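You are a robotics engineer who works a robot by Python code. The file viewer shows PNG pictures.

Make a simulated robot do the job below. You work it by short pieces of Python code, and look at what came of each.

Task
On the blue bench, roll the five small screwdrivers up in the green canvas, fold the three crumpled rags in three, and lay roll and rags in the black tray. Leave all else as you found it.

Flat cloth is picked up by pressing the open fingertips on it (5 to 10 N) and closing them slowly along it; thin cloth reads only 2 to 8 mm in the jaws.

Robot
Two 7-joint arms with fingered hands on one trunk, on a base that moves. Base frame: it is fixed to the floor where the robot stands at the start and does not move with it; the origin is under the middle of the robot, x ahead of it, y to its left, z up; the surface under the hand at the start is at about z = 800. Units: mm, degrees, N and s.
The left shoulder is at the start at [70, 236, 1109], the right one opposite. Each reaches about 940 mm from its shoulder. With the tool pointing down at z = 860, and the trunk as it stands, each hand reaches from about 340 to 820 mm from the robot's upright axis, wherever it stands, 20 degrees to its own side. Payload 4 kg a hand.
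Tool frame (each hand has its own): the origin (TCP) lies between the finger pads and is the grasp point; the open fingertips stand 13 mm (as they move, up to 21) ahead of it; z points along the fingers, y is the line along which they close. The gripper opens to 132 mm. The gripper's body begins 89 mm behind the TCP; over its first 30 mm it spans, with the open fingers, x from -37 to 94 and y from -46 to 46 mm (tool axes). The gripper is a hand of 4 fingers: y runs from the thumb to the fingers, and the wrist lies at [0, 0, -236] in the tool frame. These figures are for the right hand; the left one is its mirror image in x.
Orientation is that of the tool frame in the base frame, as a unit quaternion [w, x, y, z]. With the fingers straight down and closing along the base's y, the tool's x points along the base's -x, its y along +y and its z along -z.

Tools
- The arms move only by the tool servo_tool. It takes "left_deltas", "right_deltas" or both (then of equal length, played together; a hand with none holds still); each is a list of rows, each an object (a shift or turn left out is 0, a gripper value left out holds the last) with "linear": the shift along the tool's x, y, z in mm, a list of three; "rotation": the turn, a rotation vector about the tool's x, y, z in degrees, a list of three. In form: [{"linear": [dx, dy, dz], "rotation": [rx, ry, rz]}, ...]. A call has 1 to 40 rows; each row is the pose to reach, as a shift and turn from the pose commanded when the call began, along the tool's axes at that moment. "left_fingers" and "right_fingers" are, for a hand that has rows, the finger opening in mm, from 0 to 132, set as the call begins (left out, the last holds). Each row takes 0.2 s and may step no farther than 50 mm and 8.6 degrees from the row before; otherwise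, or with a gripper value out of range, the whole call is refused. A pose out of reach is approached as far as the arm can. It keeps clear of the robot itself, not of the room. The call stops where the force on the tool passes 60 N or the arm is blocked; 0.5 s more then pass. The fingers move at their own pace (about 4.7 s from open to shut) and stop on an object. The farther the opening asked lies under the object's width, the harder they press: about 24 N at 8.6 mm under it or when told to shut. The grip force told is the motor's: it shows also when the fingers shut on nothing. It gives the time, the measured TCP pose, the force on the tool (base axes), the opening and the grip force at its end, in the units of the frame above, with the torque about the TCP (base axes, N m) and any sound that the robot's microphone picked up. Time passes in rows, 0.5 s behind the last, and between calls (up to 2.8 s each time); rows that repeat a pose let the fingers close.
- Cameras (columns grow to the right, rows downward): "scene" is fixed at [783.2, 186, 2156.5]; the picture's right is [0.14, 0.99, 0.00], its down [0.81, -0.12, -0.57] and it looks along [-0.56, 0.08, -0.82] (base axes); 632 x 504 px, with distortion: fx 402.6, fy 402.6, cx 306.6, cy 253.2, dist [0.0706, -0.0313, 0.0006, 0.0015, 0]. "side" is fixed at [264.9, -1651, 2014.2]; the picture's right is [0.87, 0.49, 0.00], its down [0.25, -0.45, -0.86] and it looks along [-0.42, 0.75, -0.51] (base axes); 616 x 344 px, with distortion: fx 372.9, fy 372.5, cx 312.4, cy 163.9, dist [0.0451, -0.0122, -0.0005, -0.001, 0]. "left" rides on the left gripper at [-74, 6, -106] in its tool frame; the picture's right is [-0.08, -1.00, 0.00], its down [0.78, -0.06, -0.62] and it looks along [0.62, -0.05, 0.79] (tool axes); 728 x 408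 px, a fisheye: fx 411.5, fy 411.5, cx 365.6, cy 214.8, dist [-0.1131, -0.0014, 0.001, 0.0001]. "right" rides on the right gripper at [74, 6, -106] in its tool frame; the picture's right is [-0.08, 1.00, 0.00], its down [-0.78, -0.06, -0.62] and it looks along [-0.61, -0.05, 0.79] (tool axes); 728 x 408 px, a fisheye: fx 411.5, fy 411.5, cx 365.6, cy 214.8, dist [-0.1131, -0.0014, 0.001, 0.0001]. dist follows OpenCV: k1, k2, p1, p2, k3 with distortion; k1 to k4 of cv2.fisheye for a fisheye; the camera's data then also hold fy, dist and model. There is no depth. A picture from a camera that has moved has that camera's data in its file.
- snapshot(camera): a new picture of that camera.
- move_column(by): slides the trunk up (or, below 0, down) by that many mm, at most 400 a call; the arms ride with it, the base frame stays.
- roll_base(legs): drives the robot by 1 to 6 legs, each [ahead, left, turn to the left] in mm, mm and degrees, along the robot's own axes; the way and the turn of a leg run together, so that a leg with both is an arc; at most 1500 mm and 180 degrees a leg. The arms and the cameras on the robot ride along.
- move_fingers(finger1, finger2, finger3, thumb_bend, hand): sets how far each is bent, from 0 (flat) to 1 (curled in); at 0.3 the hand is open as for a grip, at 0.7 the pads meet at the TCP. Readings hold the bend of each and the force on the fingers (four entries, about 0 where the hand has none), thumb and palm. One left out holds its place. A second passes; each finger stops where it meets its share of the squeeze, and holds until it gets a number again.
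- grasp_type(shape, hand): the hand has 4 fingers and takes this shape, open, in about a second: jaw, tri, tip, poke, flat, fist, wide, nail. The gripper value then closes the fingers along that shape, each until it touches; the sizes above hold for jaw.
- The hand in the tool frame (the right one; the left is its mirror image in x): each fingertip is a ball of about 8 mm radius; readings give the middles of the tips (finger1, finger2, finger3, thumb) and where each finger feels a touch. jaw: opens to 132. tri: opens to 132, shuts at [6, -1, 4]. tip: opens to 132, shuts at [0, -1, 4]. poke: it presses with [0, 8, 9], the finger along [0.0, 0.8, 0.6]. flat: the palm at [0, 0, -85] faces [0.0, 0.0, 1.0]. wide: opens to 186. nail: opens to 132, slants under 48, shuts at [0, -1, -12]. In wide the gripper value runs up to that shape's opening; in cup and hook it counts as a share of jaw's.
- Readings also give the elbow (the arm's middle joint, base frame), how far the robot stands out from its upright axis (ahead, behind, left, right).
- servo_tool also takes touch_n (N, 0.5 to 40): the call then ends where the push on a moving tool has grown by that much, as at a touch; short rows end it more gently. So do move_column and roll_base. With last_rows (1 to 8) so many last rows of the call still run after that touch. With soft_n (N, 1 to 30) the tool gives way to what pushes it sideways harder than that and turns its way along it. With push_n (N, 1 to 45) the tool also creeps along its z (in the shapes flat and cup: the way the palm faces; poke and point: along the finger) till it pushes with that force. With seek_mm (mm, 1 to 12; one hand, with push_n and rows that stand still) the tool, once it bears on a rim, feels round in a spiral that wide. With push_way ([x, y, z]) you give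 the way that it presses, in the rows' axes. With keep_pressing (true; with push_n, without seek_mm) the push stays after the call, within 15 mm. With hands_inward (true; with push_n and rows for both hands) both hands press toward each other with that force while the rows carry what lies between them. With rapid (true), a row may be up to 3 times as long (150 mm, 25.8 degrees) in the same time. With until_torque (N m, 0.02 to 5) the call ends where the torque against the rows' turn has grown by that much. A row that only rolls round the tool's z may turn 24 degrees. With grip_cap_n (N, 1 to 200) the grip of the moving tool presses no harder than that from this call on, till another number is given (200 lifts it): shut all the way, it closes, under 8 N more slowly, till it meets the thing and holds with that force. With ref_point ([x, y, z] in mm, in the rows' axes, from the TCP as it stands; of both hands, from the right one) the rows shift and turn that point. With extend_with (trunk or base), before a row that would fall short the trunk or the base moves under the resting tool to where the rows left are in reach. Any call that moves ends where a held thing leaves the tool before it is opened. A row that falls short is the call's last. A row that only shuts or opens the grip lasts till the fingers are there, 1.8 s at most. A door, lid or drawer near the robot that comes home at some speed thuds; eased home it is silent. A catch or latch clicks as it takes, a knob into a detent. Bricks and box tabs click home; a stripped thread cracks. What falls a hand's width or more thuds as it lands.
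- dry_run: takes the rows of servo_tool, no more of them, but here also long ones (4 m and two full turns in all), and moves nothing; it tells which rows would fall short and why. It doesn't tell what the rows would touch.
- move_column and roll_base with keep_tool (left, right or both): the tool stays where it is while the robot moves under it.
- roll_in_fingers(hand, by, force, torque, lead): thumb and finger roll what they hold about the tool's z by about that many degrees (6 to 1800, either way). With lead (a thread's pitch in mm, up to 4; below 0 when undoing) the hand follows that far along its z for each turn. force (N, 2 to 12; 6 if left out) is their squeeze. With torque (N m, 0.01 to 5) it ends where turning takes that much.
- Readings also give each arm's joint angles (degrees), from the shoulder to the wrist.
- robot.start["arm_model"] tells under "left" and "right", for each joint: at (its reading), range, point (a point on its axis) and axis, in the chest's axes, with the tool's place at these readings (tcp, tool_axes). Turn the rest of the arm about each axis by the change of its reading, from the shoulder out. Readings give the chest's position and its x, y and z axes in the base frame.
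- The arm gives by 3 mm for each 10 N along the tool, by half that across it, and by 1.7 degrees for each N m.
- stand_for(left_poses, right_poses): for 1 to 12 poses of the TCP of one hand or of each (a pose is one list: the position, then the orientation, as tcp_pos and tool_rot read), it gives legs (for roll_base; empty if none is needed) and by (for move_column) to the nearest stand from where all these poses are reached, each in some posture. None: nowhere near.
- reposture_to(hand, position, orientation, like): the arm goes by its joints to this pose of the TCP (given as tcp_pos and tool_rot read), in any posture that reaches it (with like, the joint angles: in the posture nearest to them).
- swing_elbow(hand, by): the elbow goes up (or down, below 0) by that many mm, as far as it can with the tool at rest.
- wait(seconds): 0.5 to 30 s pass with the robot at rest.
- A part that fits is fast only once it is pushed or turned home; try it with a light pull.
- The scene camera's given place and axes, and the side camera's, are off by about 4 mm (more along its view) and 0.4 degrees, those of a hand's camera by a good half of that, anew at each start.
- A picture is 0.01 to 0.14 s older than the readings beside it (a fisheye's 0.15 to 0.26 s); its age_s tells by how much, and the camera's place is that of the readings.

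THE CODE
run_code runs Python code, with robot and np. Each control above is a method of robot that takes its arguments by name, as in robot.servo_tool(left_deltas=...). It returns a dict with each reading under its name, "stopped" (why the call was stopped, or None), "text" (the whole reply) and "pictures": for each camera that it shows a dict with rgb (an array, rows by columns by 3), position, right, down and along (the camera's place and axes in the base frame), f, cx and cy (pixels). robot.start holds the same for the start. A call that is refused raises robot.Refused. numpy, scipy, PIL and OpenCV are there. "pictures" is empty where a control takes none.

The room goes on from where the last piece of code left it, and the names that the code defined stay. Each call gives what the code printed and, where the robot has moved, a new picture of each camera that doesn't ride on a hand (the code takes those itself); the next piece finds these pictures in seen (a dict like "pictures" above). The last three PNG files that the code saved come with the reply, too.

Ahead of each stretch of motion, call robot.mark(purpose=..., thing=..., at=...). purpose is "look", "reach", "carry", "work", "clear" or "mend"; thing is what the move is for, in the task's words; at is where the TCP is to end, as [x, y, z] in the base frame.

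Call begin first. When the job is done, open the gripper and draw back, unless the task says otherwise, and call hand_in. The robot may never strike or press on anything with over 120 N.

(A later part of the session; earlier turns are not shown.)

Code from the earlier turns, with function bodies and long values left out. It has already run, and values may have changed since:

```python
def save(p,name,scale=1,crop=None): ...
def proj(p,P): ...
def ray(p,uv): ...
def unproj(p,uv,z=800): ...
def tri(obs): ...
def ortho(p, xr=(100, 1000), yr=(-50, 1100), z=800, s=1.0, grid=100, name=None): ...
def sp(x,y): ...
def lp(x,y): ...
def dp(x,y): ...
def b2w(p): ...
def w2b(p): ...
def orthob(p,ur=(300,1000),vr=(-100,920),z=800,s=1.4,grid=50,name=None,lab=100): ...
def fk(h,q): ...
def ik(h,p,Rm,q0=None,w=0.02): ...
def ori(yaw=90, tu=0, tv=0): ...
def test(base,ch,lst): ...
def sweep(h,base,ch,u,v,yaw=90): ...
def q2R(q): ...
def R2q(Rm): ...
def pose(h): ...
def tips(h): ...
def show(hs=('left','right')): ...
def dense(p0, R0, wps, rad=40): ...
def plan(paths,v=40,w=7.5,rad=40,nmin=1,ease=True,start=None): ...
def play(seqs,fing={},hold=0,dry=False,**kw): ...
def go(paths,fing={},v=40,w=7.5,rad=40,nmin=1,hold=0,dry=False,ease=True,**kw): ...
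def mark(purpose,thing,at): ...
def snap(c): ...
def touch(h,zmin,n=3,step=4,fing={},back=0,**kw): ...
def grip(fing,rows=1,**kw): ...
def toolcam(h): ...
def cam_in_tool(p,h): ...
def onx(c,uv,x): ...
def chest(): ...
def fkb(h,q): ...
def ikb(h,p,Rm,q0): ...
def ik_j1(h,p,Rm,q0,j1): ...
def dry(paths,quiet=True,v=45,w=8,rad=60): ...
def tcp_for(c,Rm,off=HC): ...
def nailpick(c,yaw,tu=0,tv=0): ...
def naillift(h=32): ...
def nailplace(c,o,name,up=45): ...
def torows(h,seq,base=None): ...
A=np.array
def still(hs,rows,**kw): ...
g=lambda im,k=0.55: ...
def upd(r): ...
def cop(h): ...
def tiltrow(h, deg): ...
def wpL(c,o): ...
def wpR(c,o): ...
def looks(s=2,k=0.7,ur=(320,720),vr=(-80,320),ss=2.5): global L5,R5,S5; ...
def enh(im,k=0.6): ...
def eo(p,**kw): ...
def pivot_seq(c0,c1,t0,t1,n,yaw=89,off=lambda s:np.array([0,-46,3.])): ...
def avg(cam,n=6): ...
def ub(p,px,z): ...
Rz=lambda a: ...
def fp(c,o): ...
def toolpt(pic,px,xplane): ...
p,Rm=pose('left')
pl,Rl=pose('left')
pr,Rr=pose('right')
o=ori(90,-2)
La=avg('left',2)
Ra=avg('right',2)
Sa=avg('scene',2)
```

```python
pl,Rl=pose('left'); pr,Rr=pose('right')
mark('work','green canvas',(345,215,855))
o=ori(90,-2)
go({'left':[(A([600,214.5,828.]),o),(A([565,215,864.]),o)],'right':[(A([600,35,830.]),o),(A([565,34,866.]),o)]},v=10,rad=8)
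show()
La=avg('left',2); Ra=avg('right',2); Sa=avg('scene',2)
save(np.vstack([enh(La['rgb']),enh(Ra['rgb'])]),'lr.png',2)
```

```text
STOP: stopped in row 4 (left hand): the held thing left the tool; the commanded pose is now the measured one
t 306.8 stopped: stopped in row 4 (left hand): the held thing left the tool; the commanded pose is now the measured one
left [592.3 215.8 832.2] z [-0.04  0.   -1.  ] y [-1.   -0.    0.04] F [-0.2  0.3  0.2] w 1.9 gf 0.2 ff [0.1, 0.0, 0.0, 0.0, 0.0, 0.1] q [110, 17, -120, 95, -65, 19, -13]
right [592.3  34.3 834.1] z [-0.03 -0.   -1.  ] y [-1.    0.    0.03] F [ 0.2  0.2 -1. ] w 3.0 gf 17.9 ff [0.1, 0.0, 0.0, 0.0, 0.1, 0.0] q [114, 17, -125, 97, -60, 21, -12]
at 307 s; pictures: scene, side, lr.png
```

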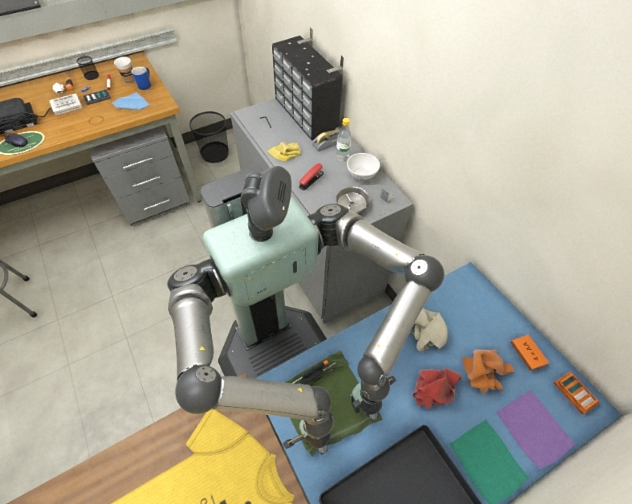

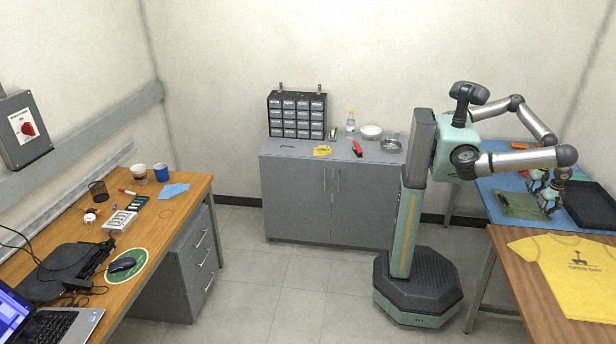

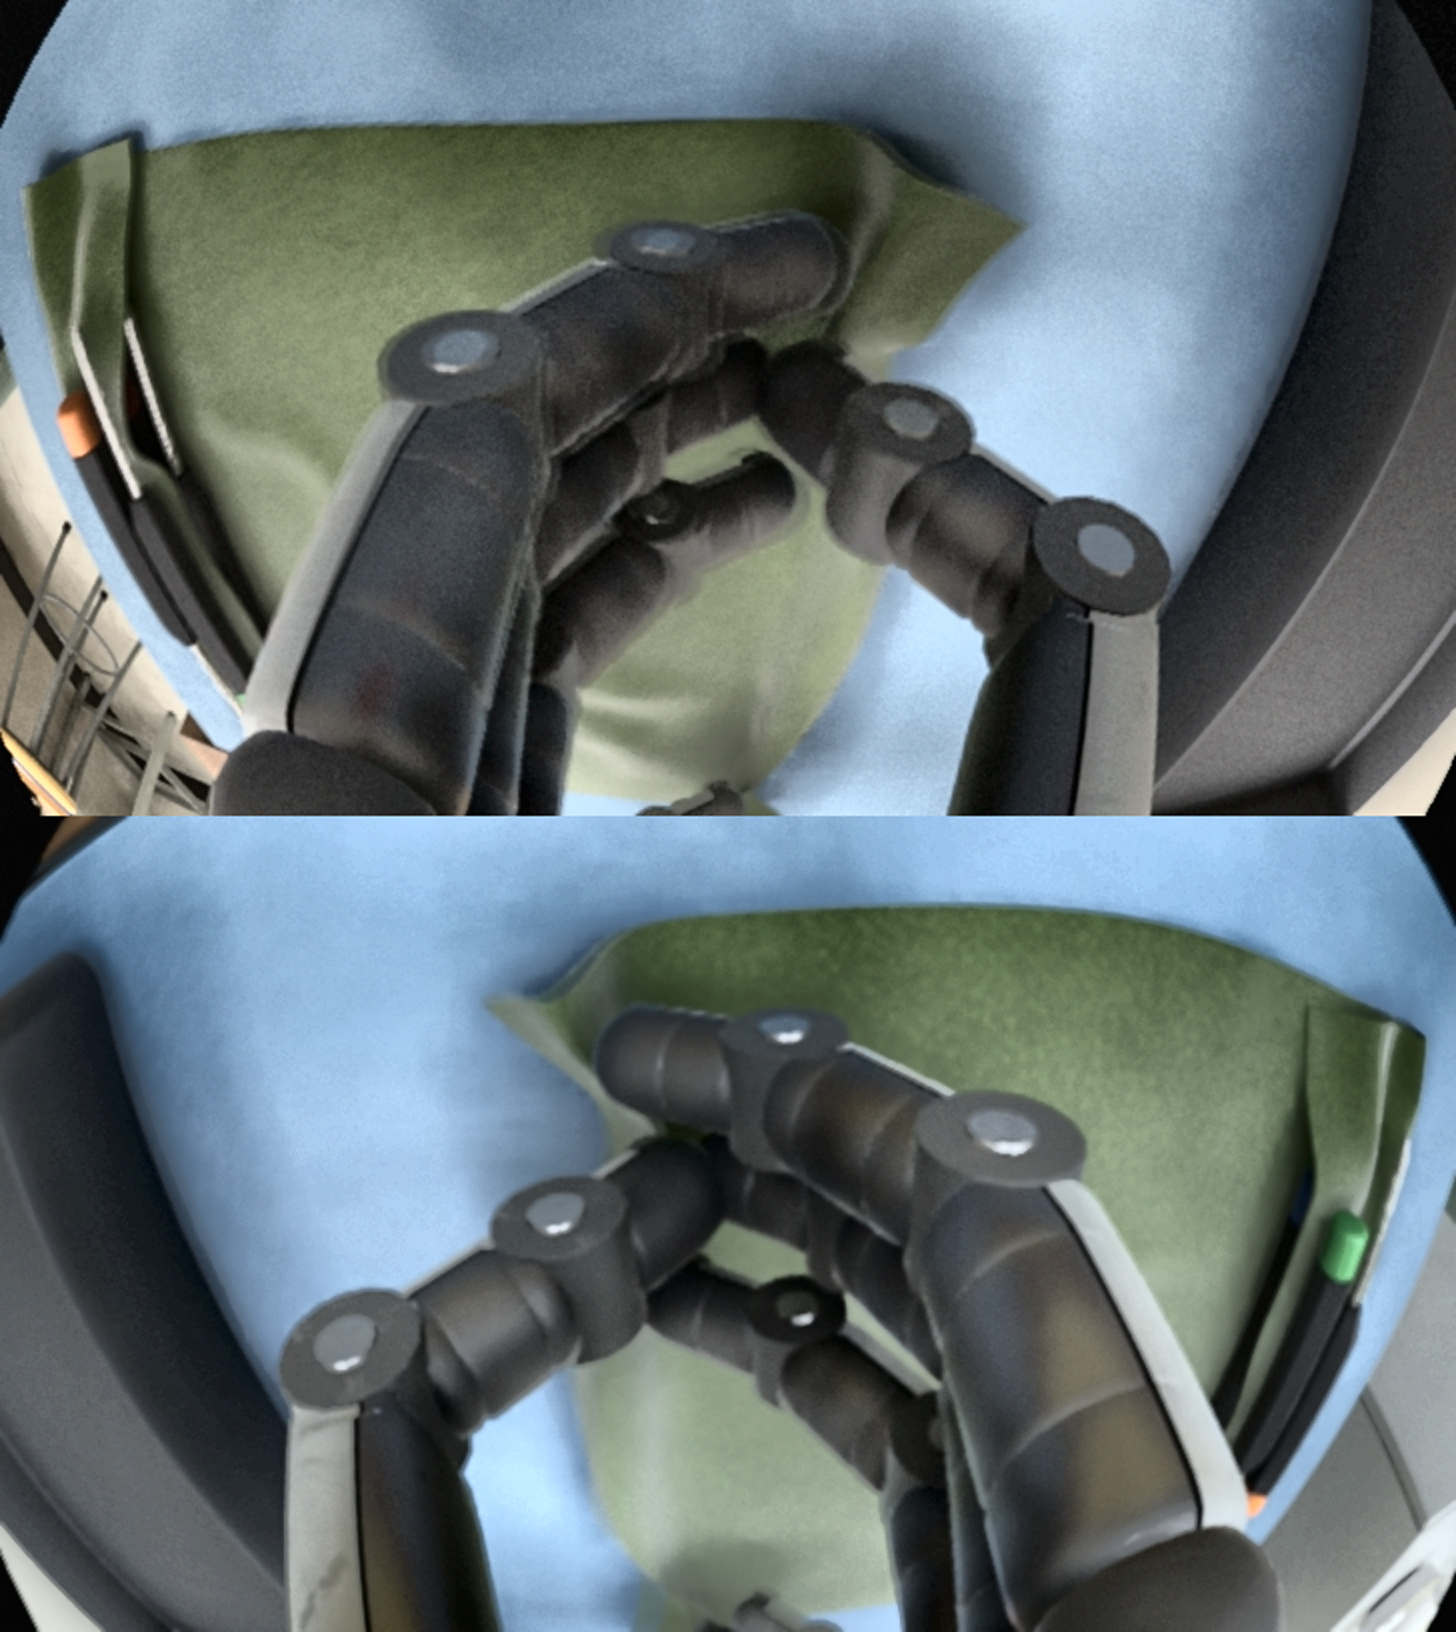

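```python
La=avg('left',3); Ra=avg('right',3); Sa=avg('scene',3); Da=avg('side',4)
save(np.vstack([enh(La['rgb']),enh(Ra['rgb'])]),'lr.png',2)
save(eo(Sa,ur=(380,700),vr=(-30,280),z=815,s=3,grid=20),'a.png')
save(Da['rgb'][160:250,480:590],'b.png',8)
print(tips('left').round(1),tips('right').round(1))
```

```text
[[595.9 238.8 829.5]
 [591.1 215.7 827. ]
 [596.1 192.5 828.2]
 [607.2 215.7 830.3]] [[601.5  10.8 833.3]
 [590.6  34.4 830.3]
 [601.7  57.7 833.6]
 [602.3  34.  835.1]]
at 309 s; pictures: lr.png, a.png, b.png
```

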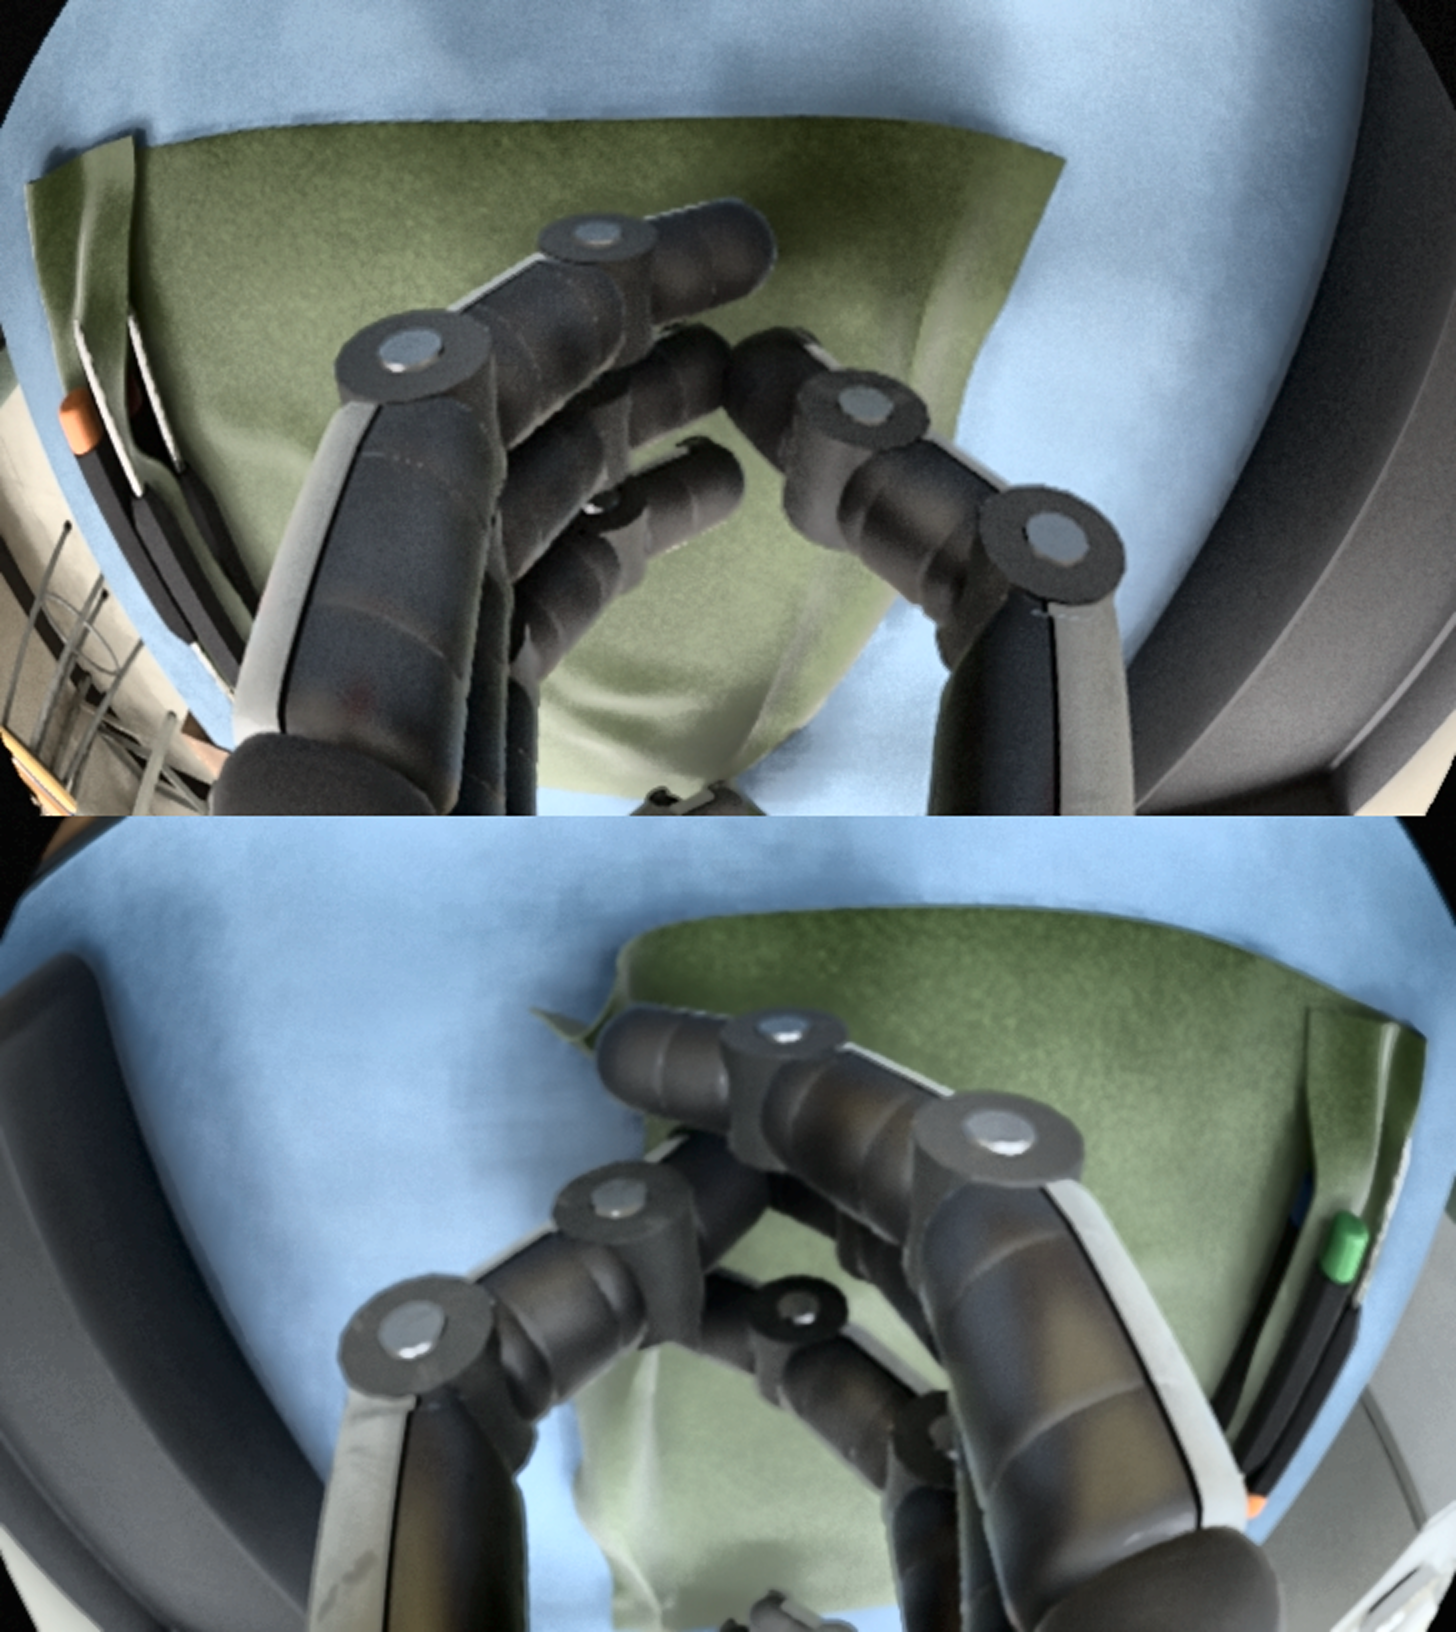

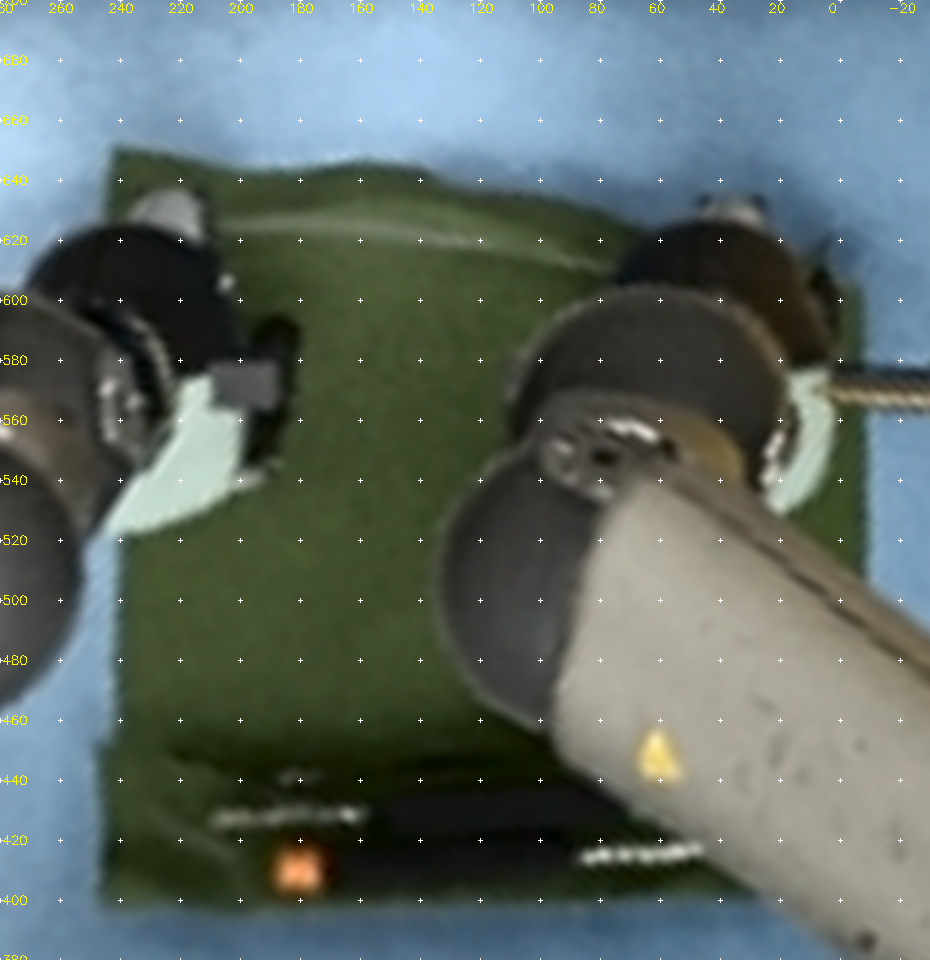

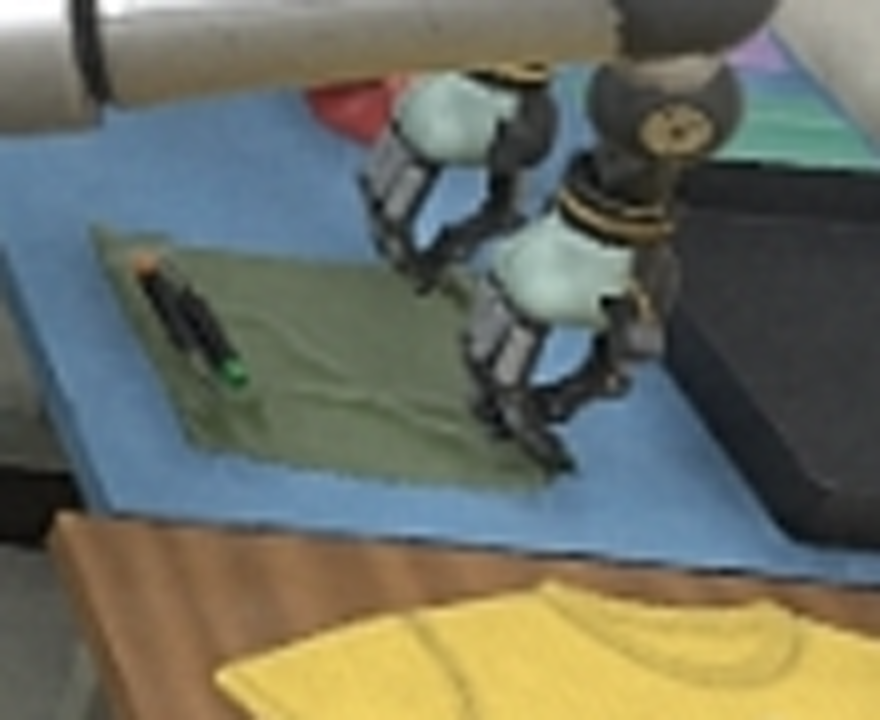

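```python
o=ori(90,-1.5)
mark('mend','green canvas',(590,215,813))
go({'left':[(A([597,215,832.]),o),(A([600,215,817.]),o)]},fing={'left':56},nmin=10,rad=6)
still(['left'],3,push_n=8.5); show('left'); print(cop('left'),tips('left').round(1))
p,Rm=pose('left')
play({'left':[(p+[-1.2*min(i+1,10),0,0],Rm) for i in range(13)]},fing={'left':0},push_n=8.5,grip_cap_n=18); show('left')
grip({'left':0},rows=2,push_n=5); show(); print(tips('left').round(1))
La=avg('left',2); Ra=avg('right',2); Sa=avg('scene',2)
save(np.vstack([enh(La['rgb']),enh(Ra['rgb'])]),'lr.png',2)
save(eo(Sa,ur=(380,700),vr=(-30,280),z=815,s=3,grid=20),'a.png')
```

```text
t 311.9 stopped: None
left [600.1 214.7 814.5] z [-0.02 -0.   -1.  ] y [-1.    0.    0.02] F [0.1 2.1 8.2] w 55.9 gf 0.1 ff [0.1, 0.1, 0.1, 0.0, 0.1, 0.1] q [108, 16, -121, 93, -64, 17, -14]
(array([0.1, 2.1, 8.2]), array([-0.091, -0.319,  0.07 ]), array([ 39., -11.])) [[563.7 238.5 810. ]
 [564.  214.5 810.6]
 [563.3 191.4 810.7]
 [637.3 214.8 810.8]]
STOP: stopped in row 13 (left hand): the held thing left the tool; the commanded pose is now the measured one
t 315.3 stopped: stopped in row 13 (left hand): the held thing left the tool; the commanded pose is now the measured one
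left [589.6 215.1 814.6] z [-0.02 -0.   -1.  ] y [-1.    0.    0.02] F [0.5 0.  1.3] w 16.0 gf 0.1 ff [0.1, 0.1, 0.0, 0.0, 0.0, 0.1] q [108, 17, -120, 96, -64, 16, -13]
t 316.3 stopped: None
left [591.1 214.3 814.9] z [-0.01 -0.   -1.  ] y [-1.    0.    0.01] F [3.1 0.8 5.4] w 3.0 gf 8.3 ff [0.1, 0.0, 0.0, 0.1, 0.8, 0.0] q [108, 17, -120, 96, -64, 15, -12]
right [592.6  34.4 834. ] z [-0.04 -0.   -1.  ] y [-1.    0.    0.04] F [-0.1  0.1 -1.2] w 0.0 gf 18.0 ff [0.1, 0.1, 0.0, 0.1, 0.0, 0.0] q [113, 17, -125, 96, -60, 21, -12]
[[589.2 236.9 809.8]
 [591.2 214.8 810.1]
 [590.9 191.7 809.4]
 [611.9 214.5 810.6]]
at 317 s; pictures: scene, side, lr.png, a.png
```

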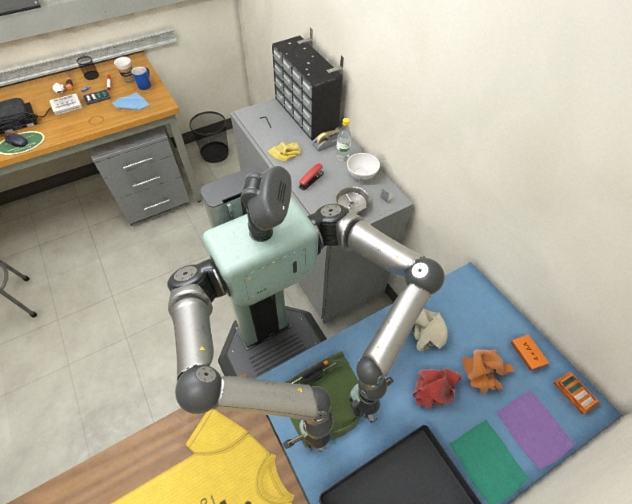

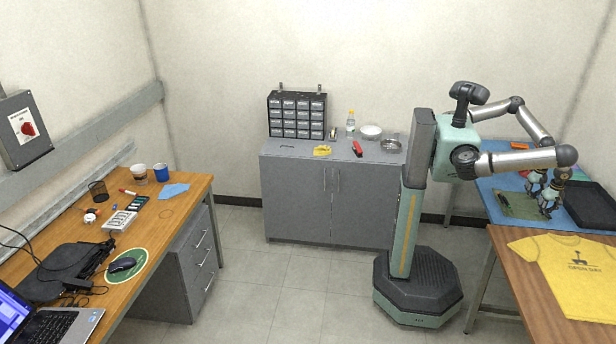

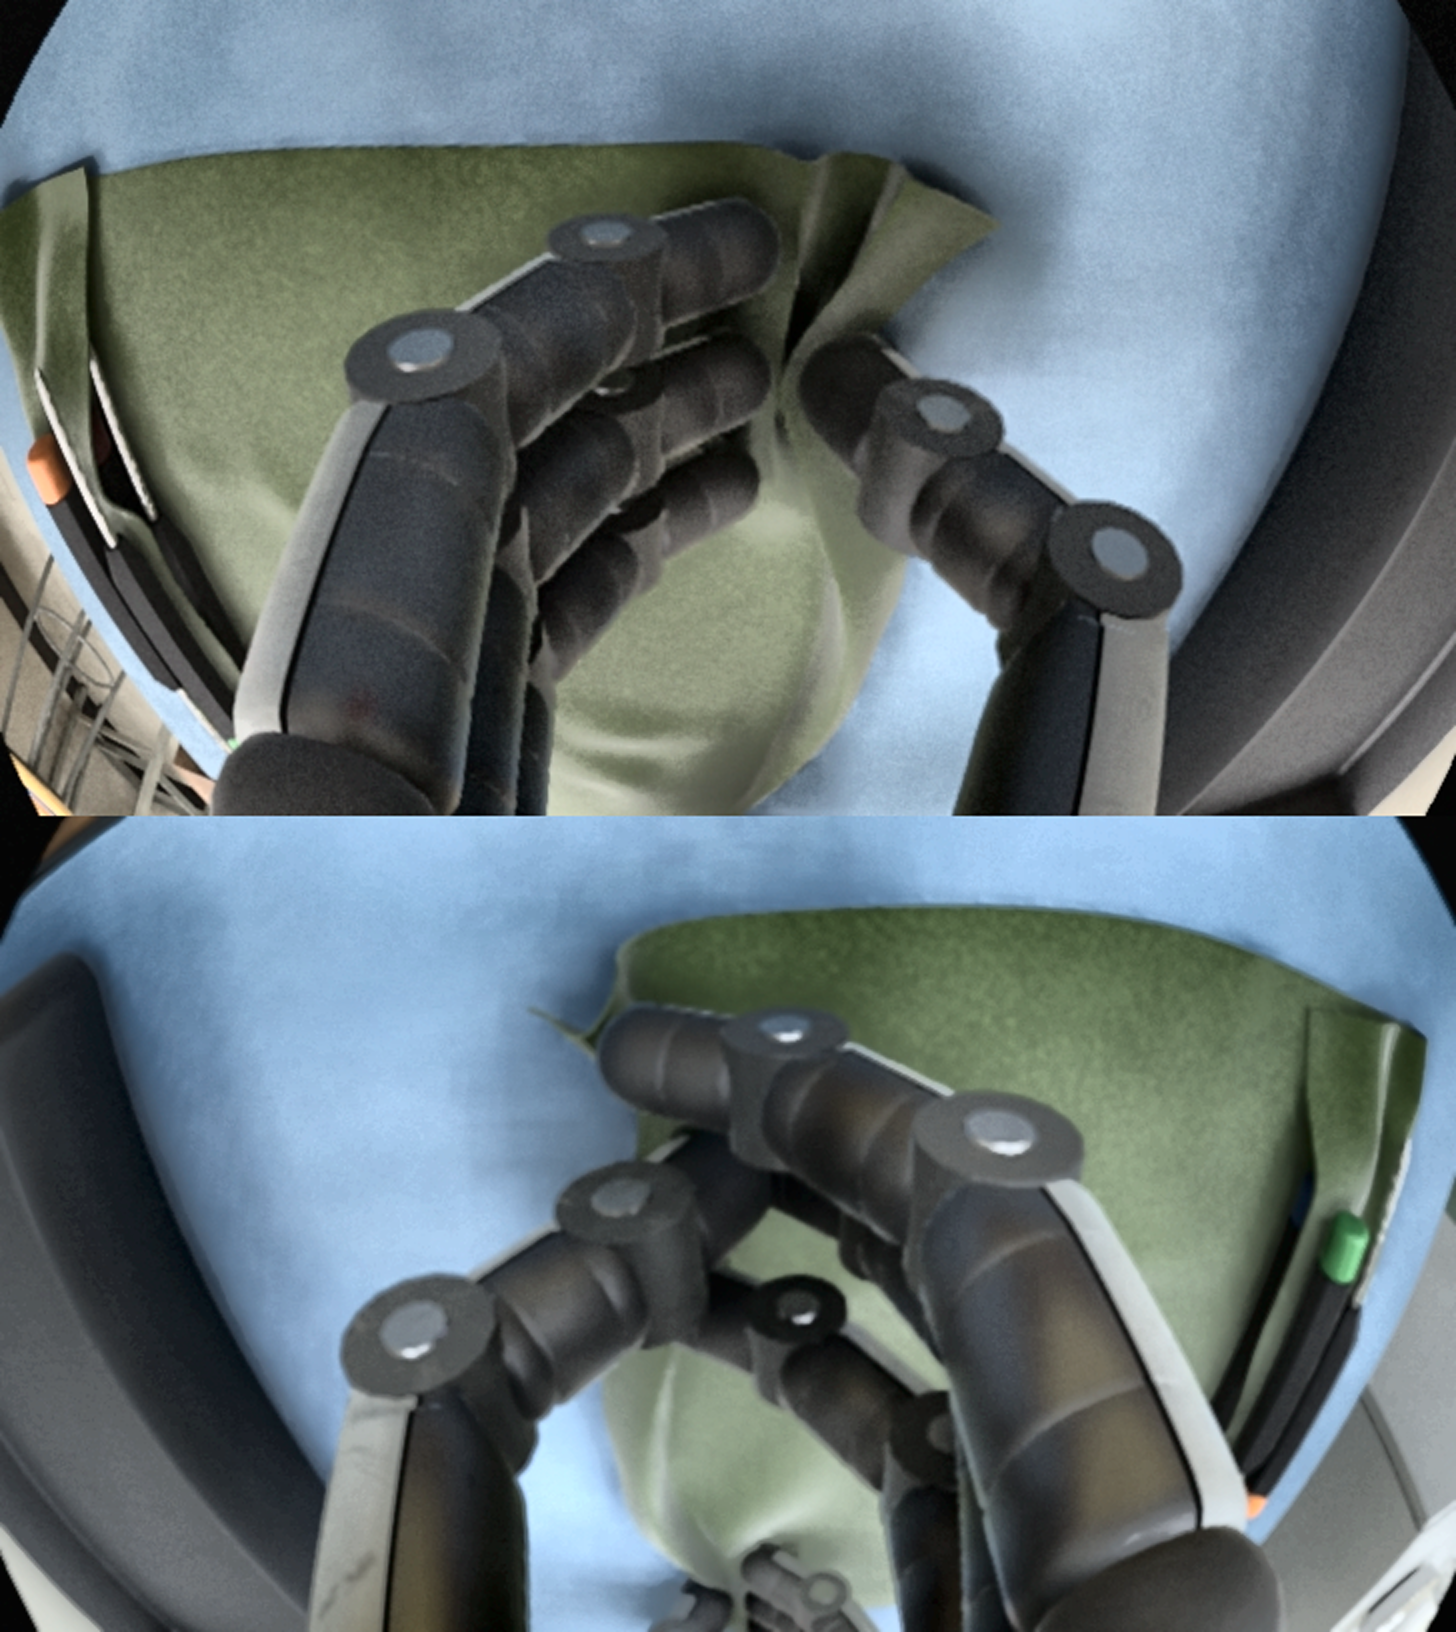

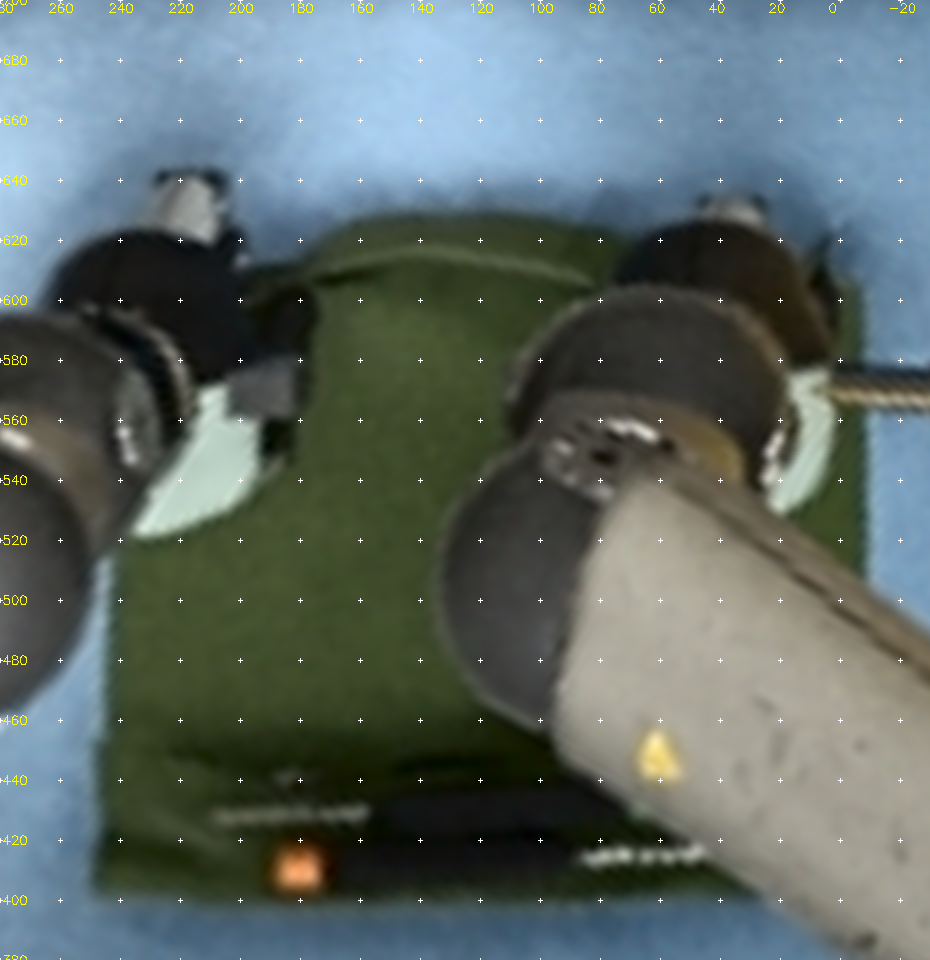

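```python
upd(robot.wait(seconds=0.5)); show(); print(tips('left').round(1))
La=avg('left',2); save(enh(La['rgb']),'lr.png',2)
```

```text
t 317.5 stopped: None
left [590.8 214.  813.9] z [-0.01 -0.   -1.  ] y [-1.    0.    0.01] F [2.2 0.5 3.3] w 1.5 gf 18.0 ff [0.0, 0.1, 0.0, 0.0, 0.0, 0.0] q [108, 17, -120, 96, -64, 15, -13]
right [592.5  34.4 834.1] z [-0.03 -0.   -1.  ] y [-1.    0.    0.03] F [ 0.2  0.2 -1.3] w 0.0 gf 17.8 ff [0.1, 0.0, 0.0, 0.0, 0.0, 0.1] q [114, 17, -125, 97, -60, 21, -12]
[[601.1 236.6 813.7]
 [590.8 214.5 809.1]
 [598.5 191.4 812.9]
 [607.4 213.4 811.1]]
at 317 s; pictures: scene, side, lr.png
```

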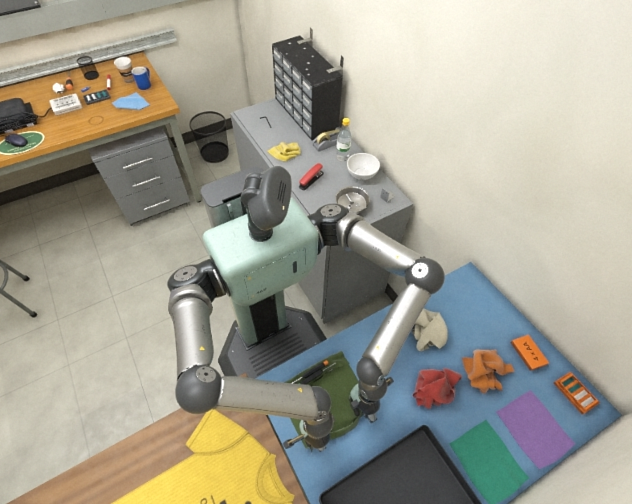

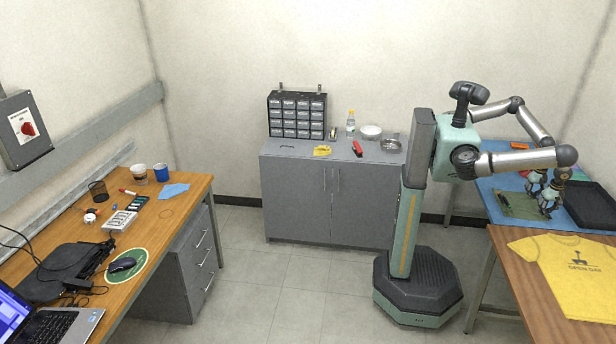

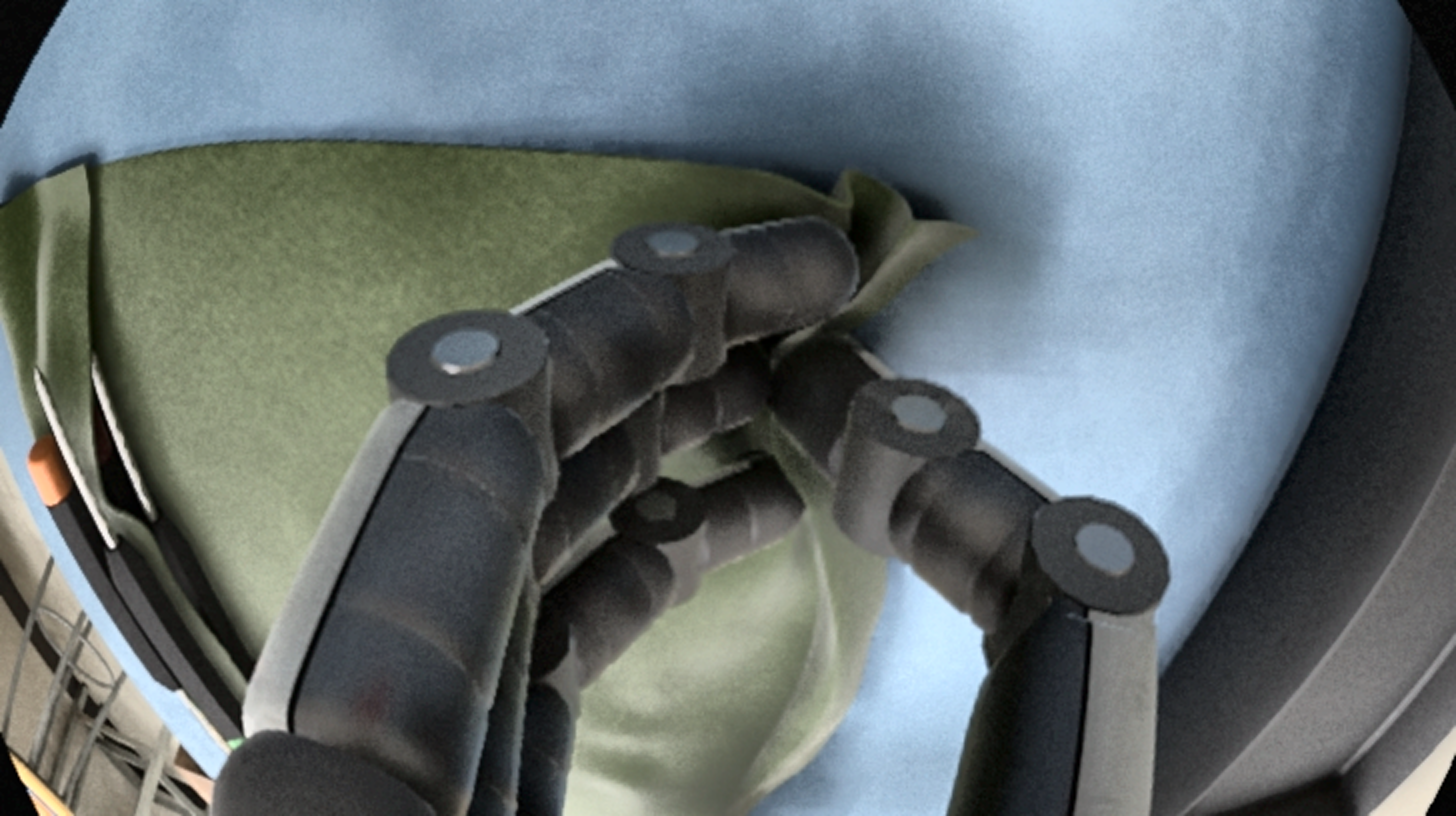

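```python
o=ori(90,-2)
mark('work','green canvas',(345,215,855))
go({'left':[(A([583,214.5,826.]),o),(A([545,215,860.]),o)],'right':[(A([585,34,843.]),o),(A([548,34,880.]),o)]},v=10,rad=8)
show()
La=avg('left',2); Ra=avg('right',2); Sa=avg('scene',2)
save(np.vstack([enh(La['rgb']),enh(Ra['rgb'])]),'lr.png',2)
```

```text
t 319.7 stopped: None
left [543.9 215.5 858.5] z [-0.04 -0.   -1.  ] y [-1.    0.    0.04] F [-0.5  0.1 -0.1] w 4.6 gf 0.0 ff [0.0, 0.0, 0.0, 0.0, 0.0, 0.0] q [113, 21, -116, 106, -68, 18, -6]
right [547.9  34.3 879.6] z [-0.03 -0.   -1.  ] y [-1.    0.    0.03] F [ 0.1  0.5 -1.5] w 0.0 gf 3.2 ff [0.0, 0.1, 0.1, 0.1, 0.1, 0.0] q [119, 21, -120, 108, -64, 22, -6]
at 320 s; pictures: scene, side, lr.png
```

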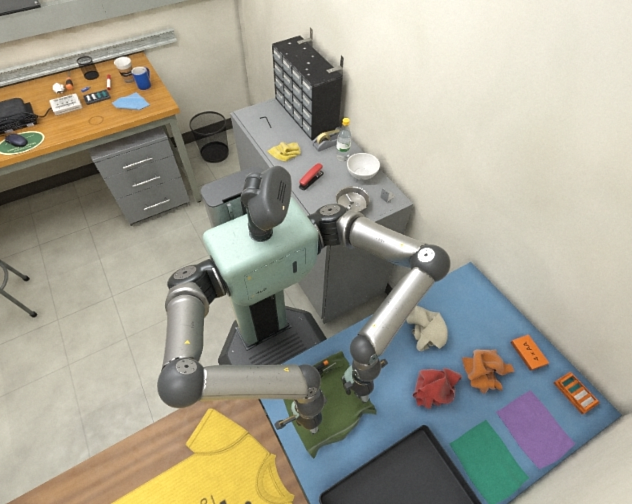

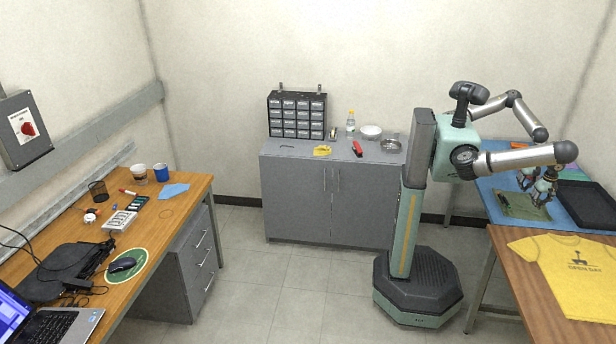

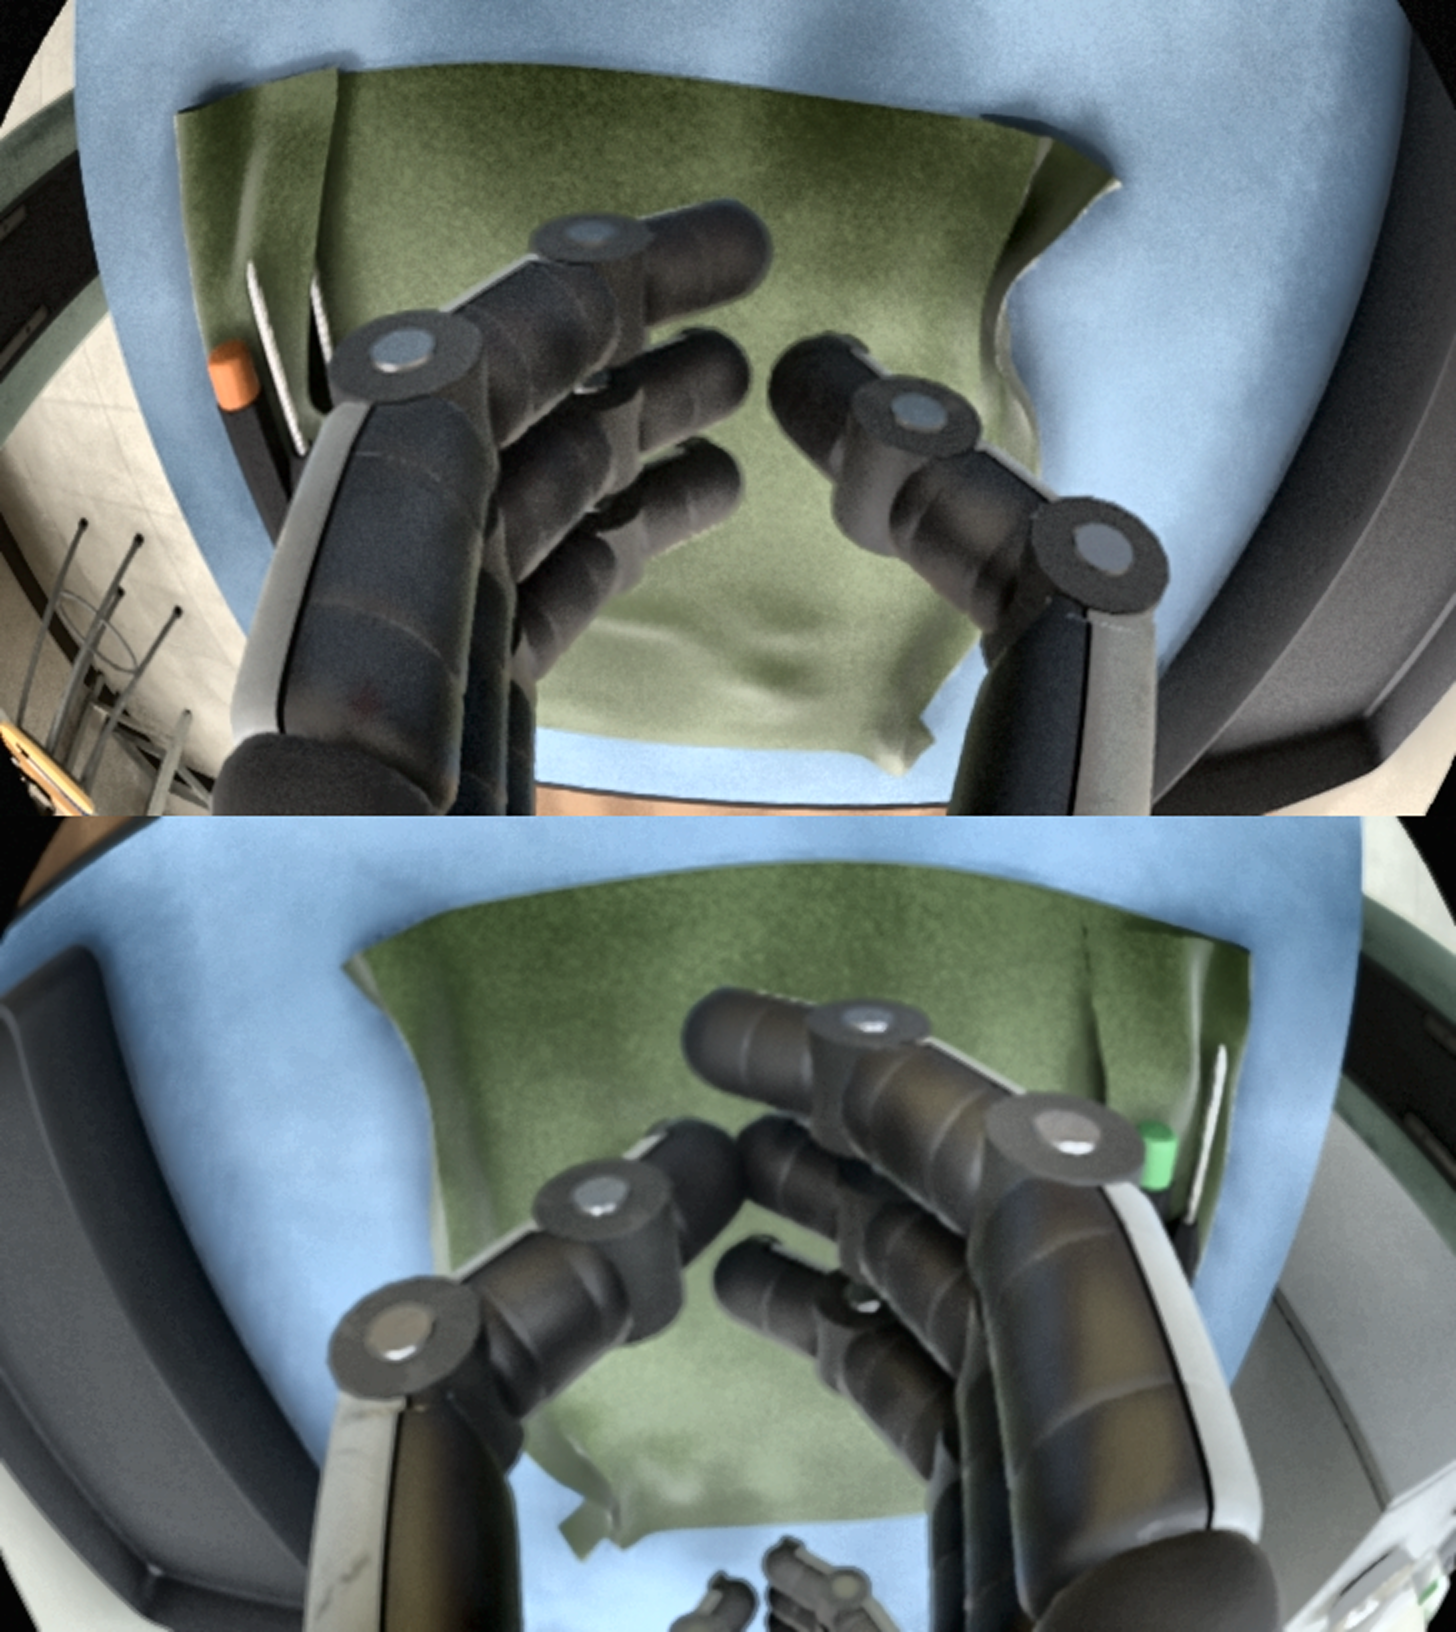

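```python
r=robot.snapshot(camera='left'); print(r['text'][:1500])
La=avg('left',3); Ra=avg('right',3); Sa=avg('scene',3); Da=avg('side',4)
save(np.vstack([enh(La['rgb']),enh(Ra['rgb'])]),'lr.png',2)
save(eo(Sa,ur=(380,700),vr=(-30,280),z=810,s=3,grid=20),'a.png')
save(Da['rgb'][160:250,480:590],'b.png',8)
```

```text
taken
at 323 s; pictures: lr.png, a.png, b.png
```

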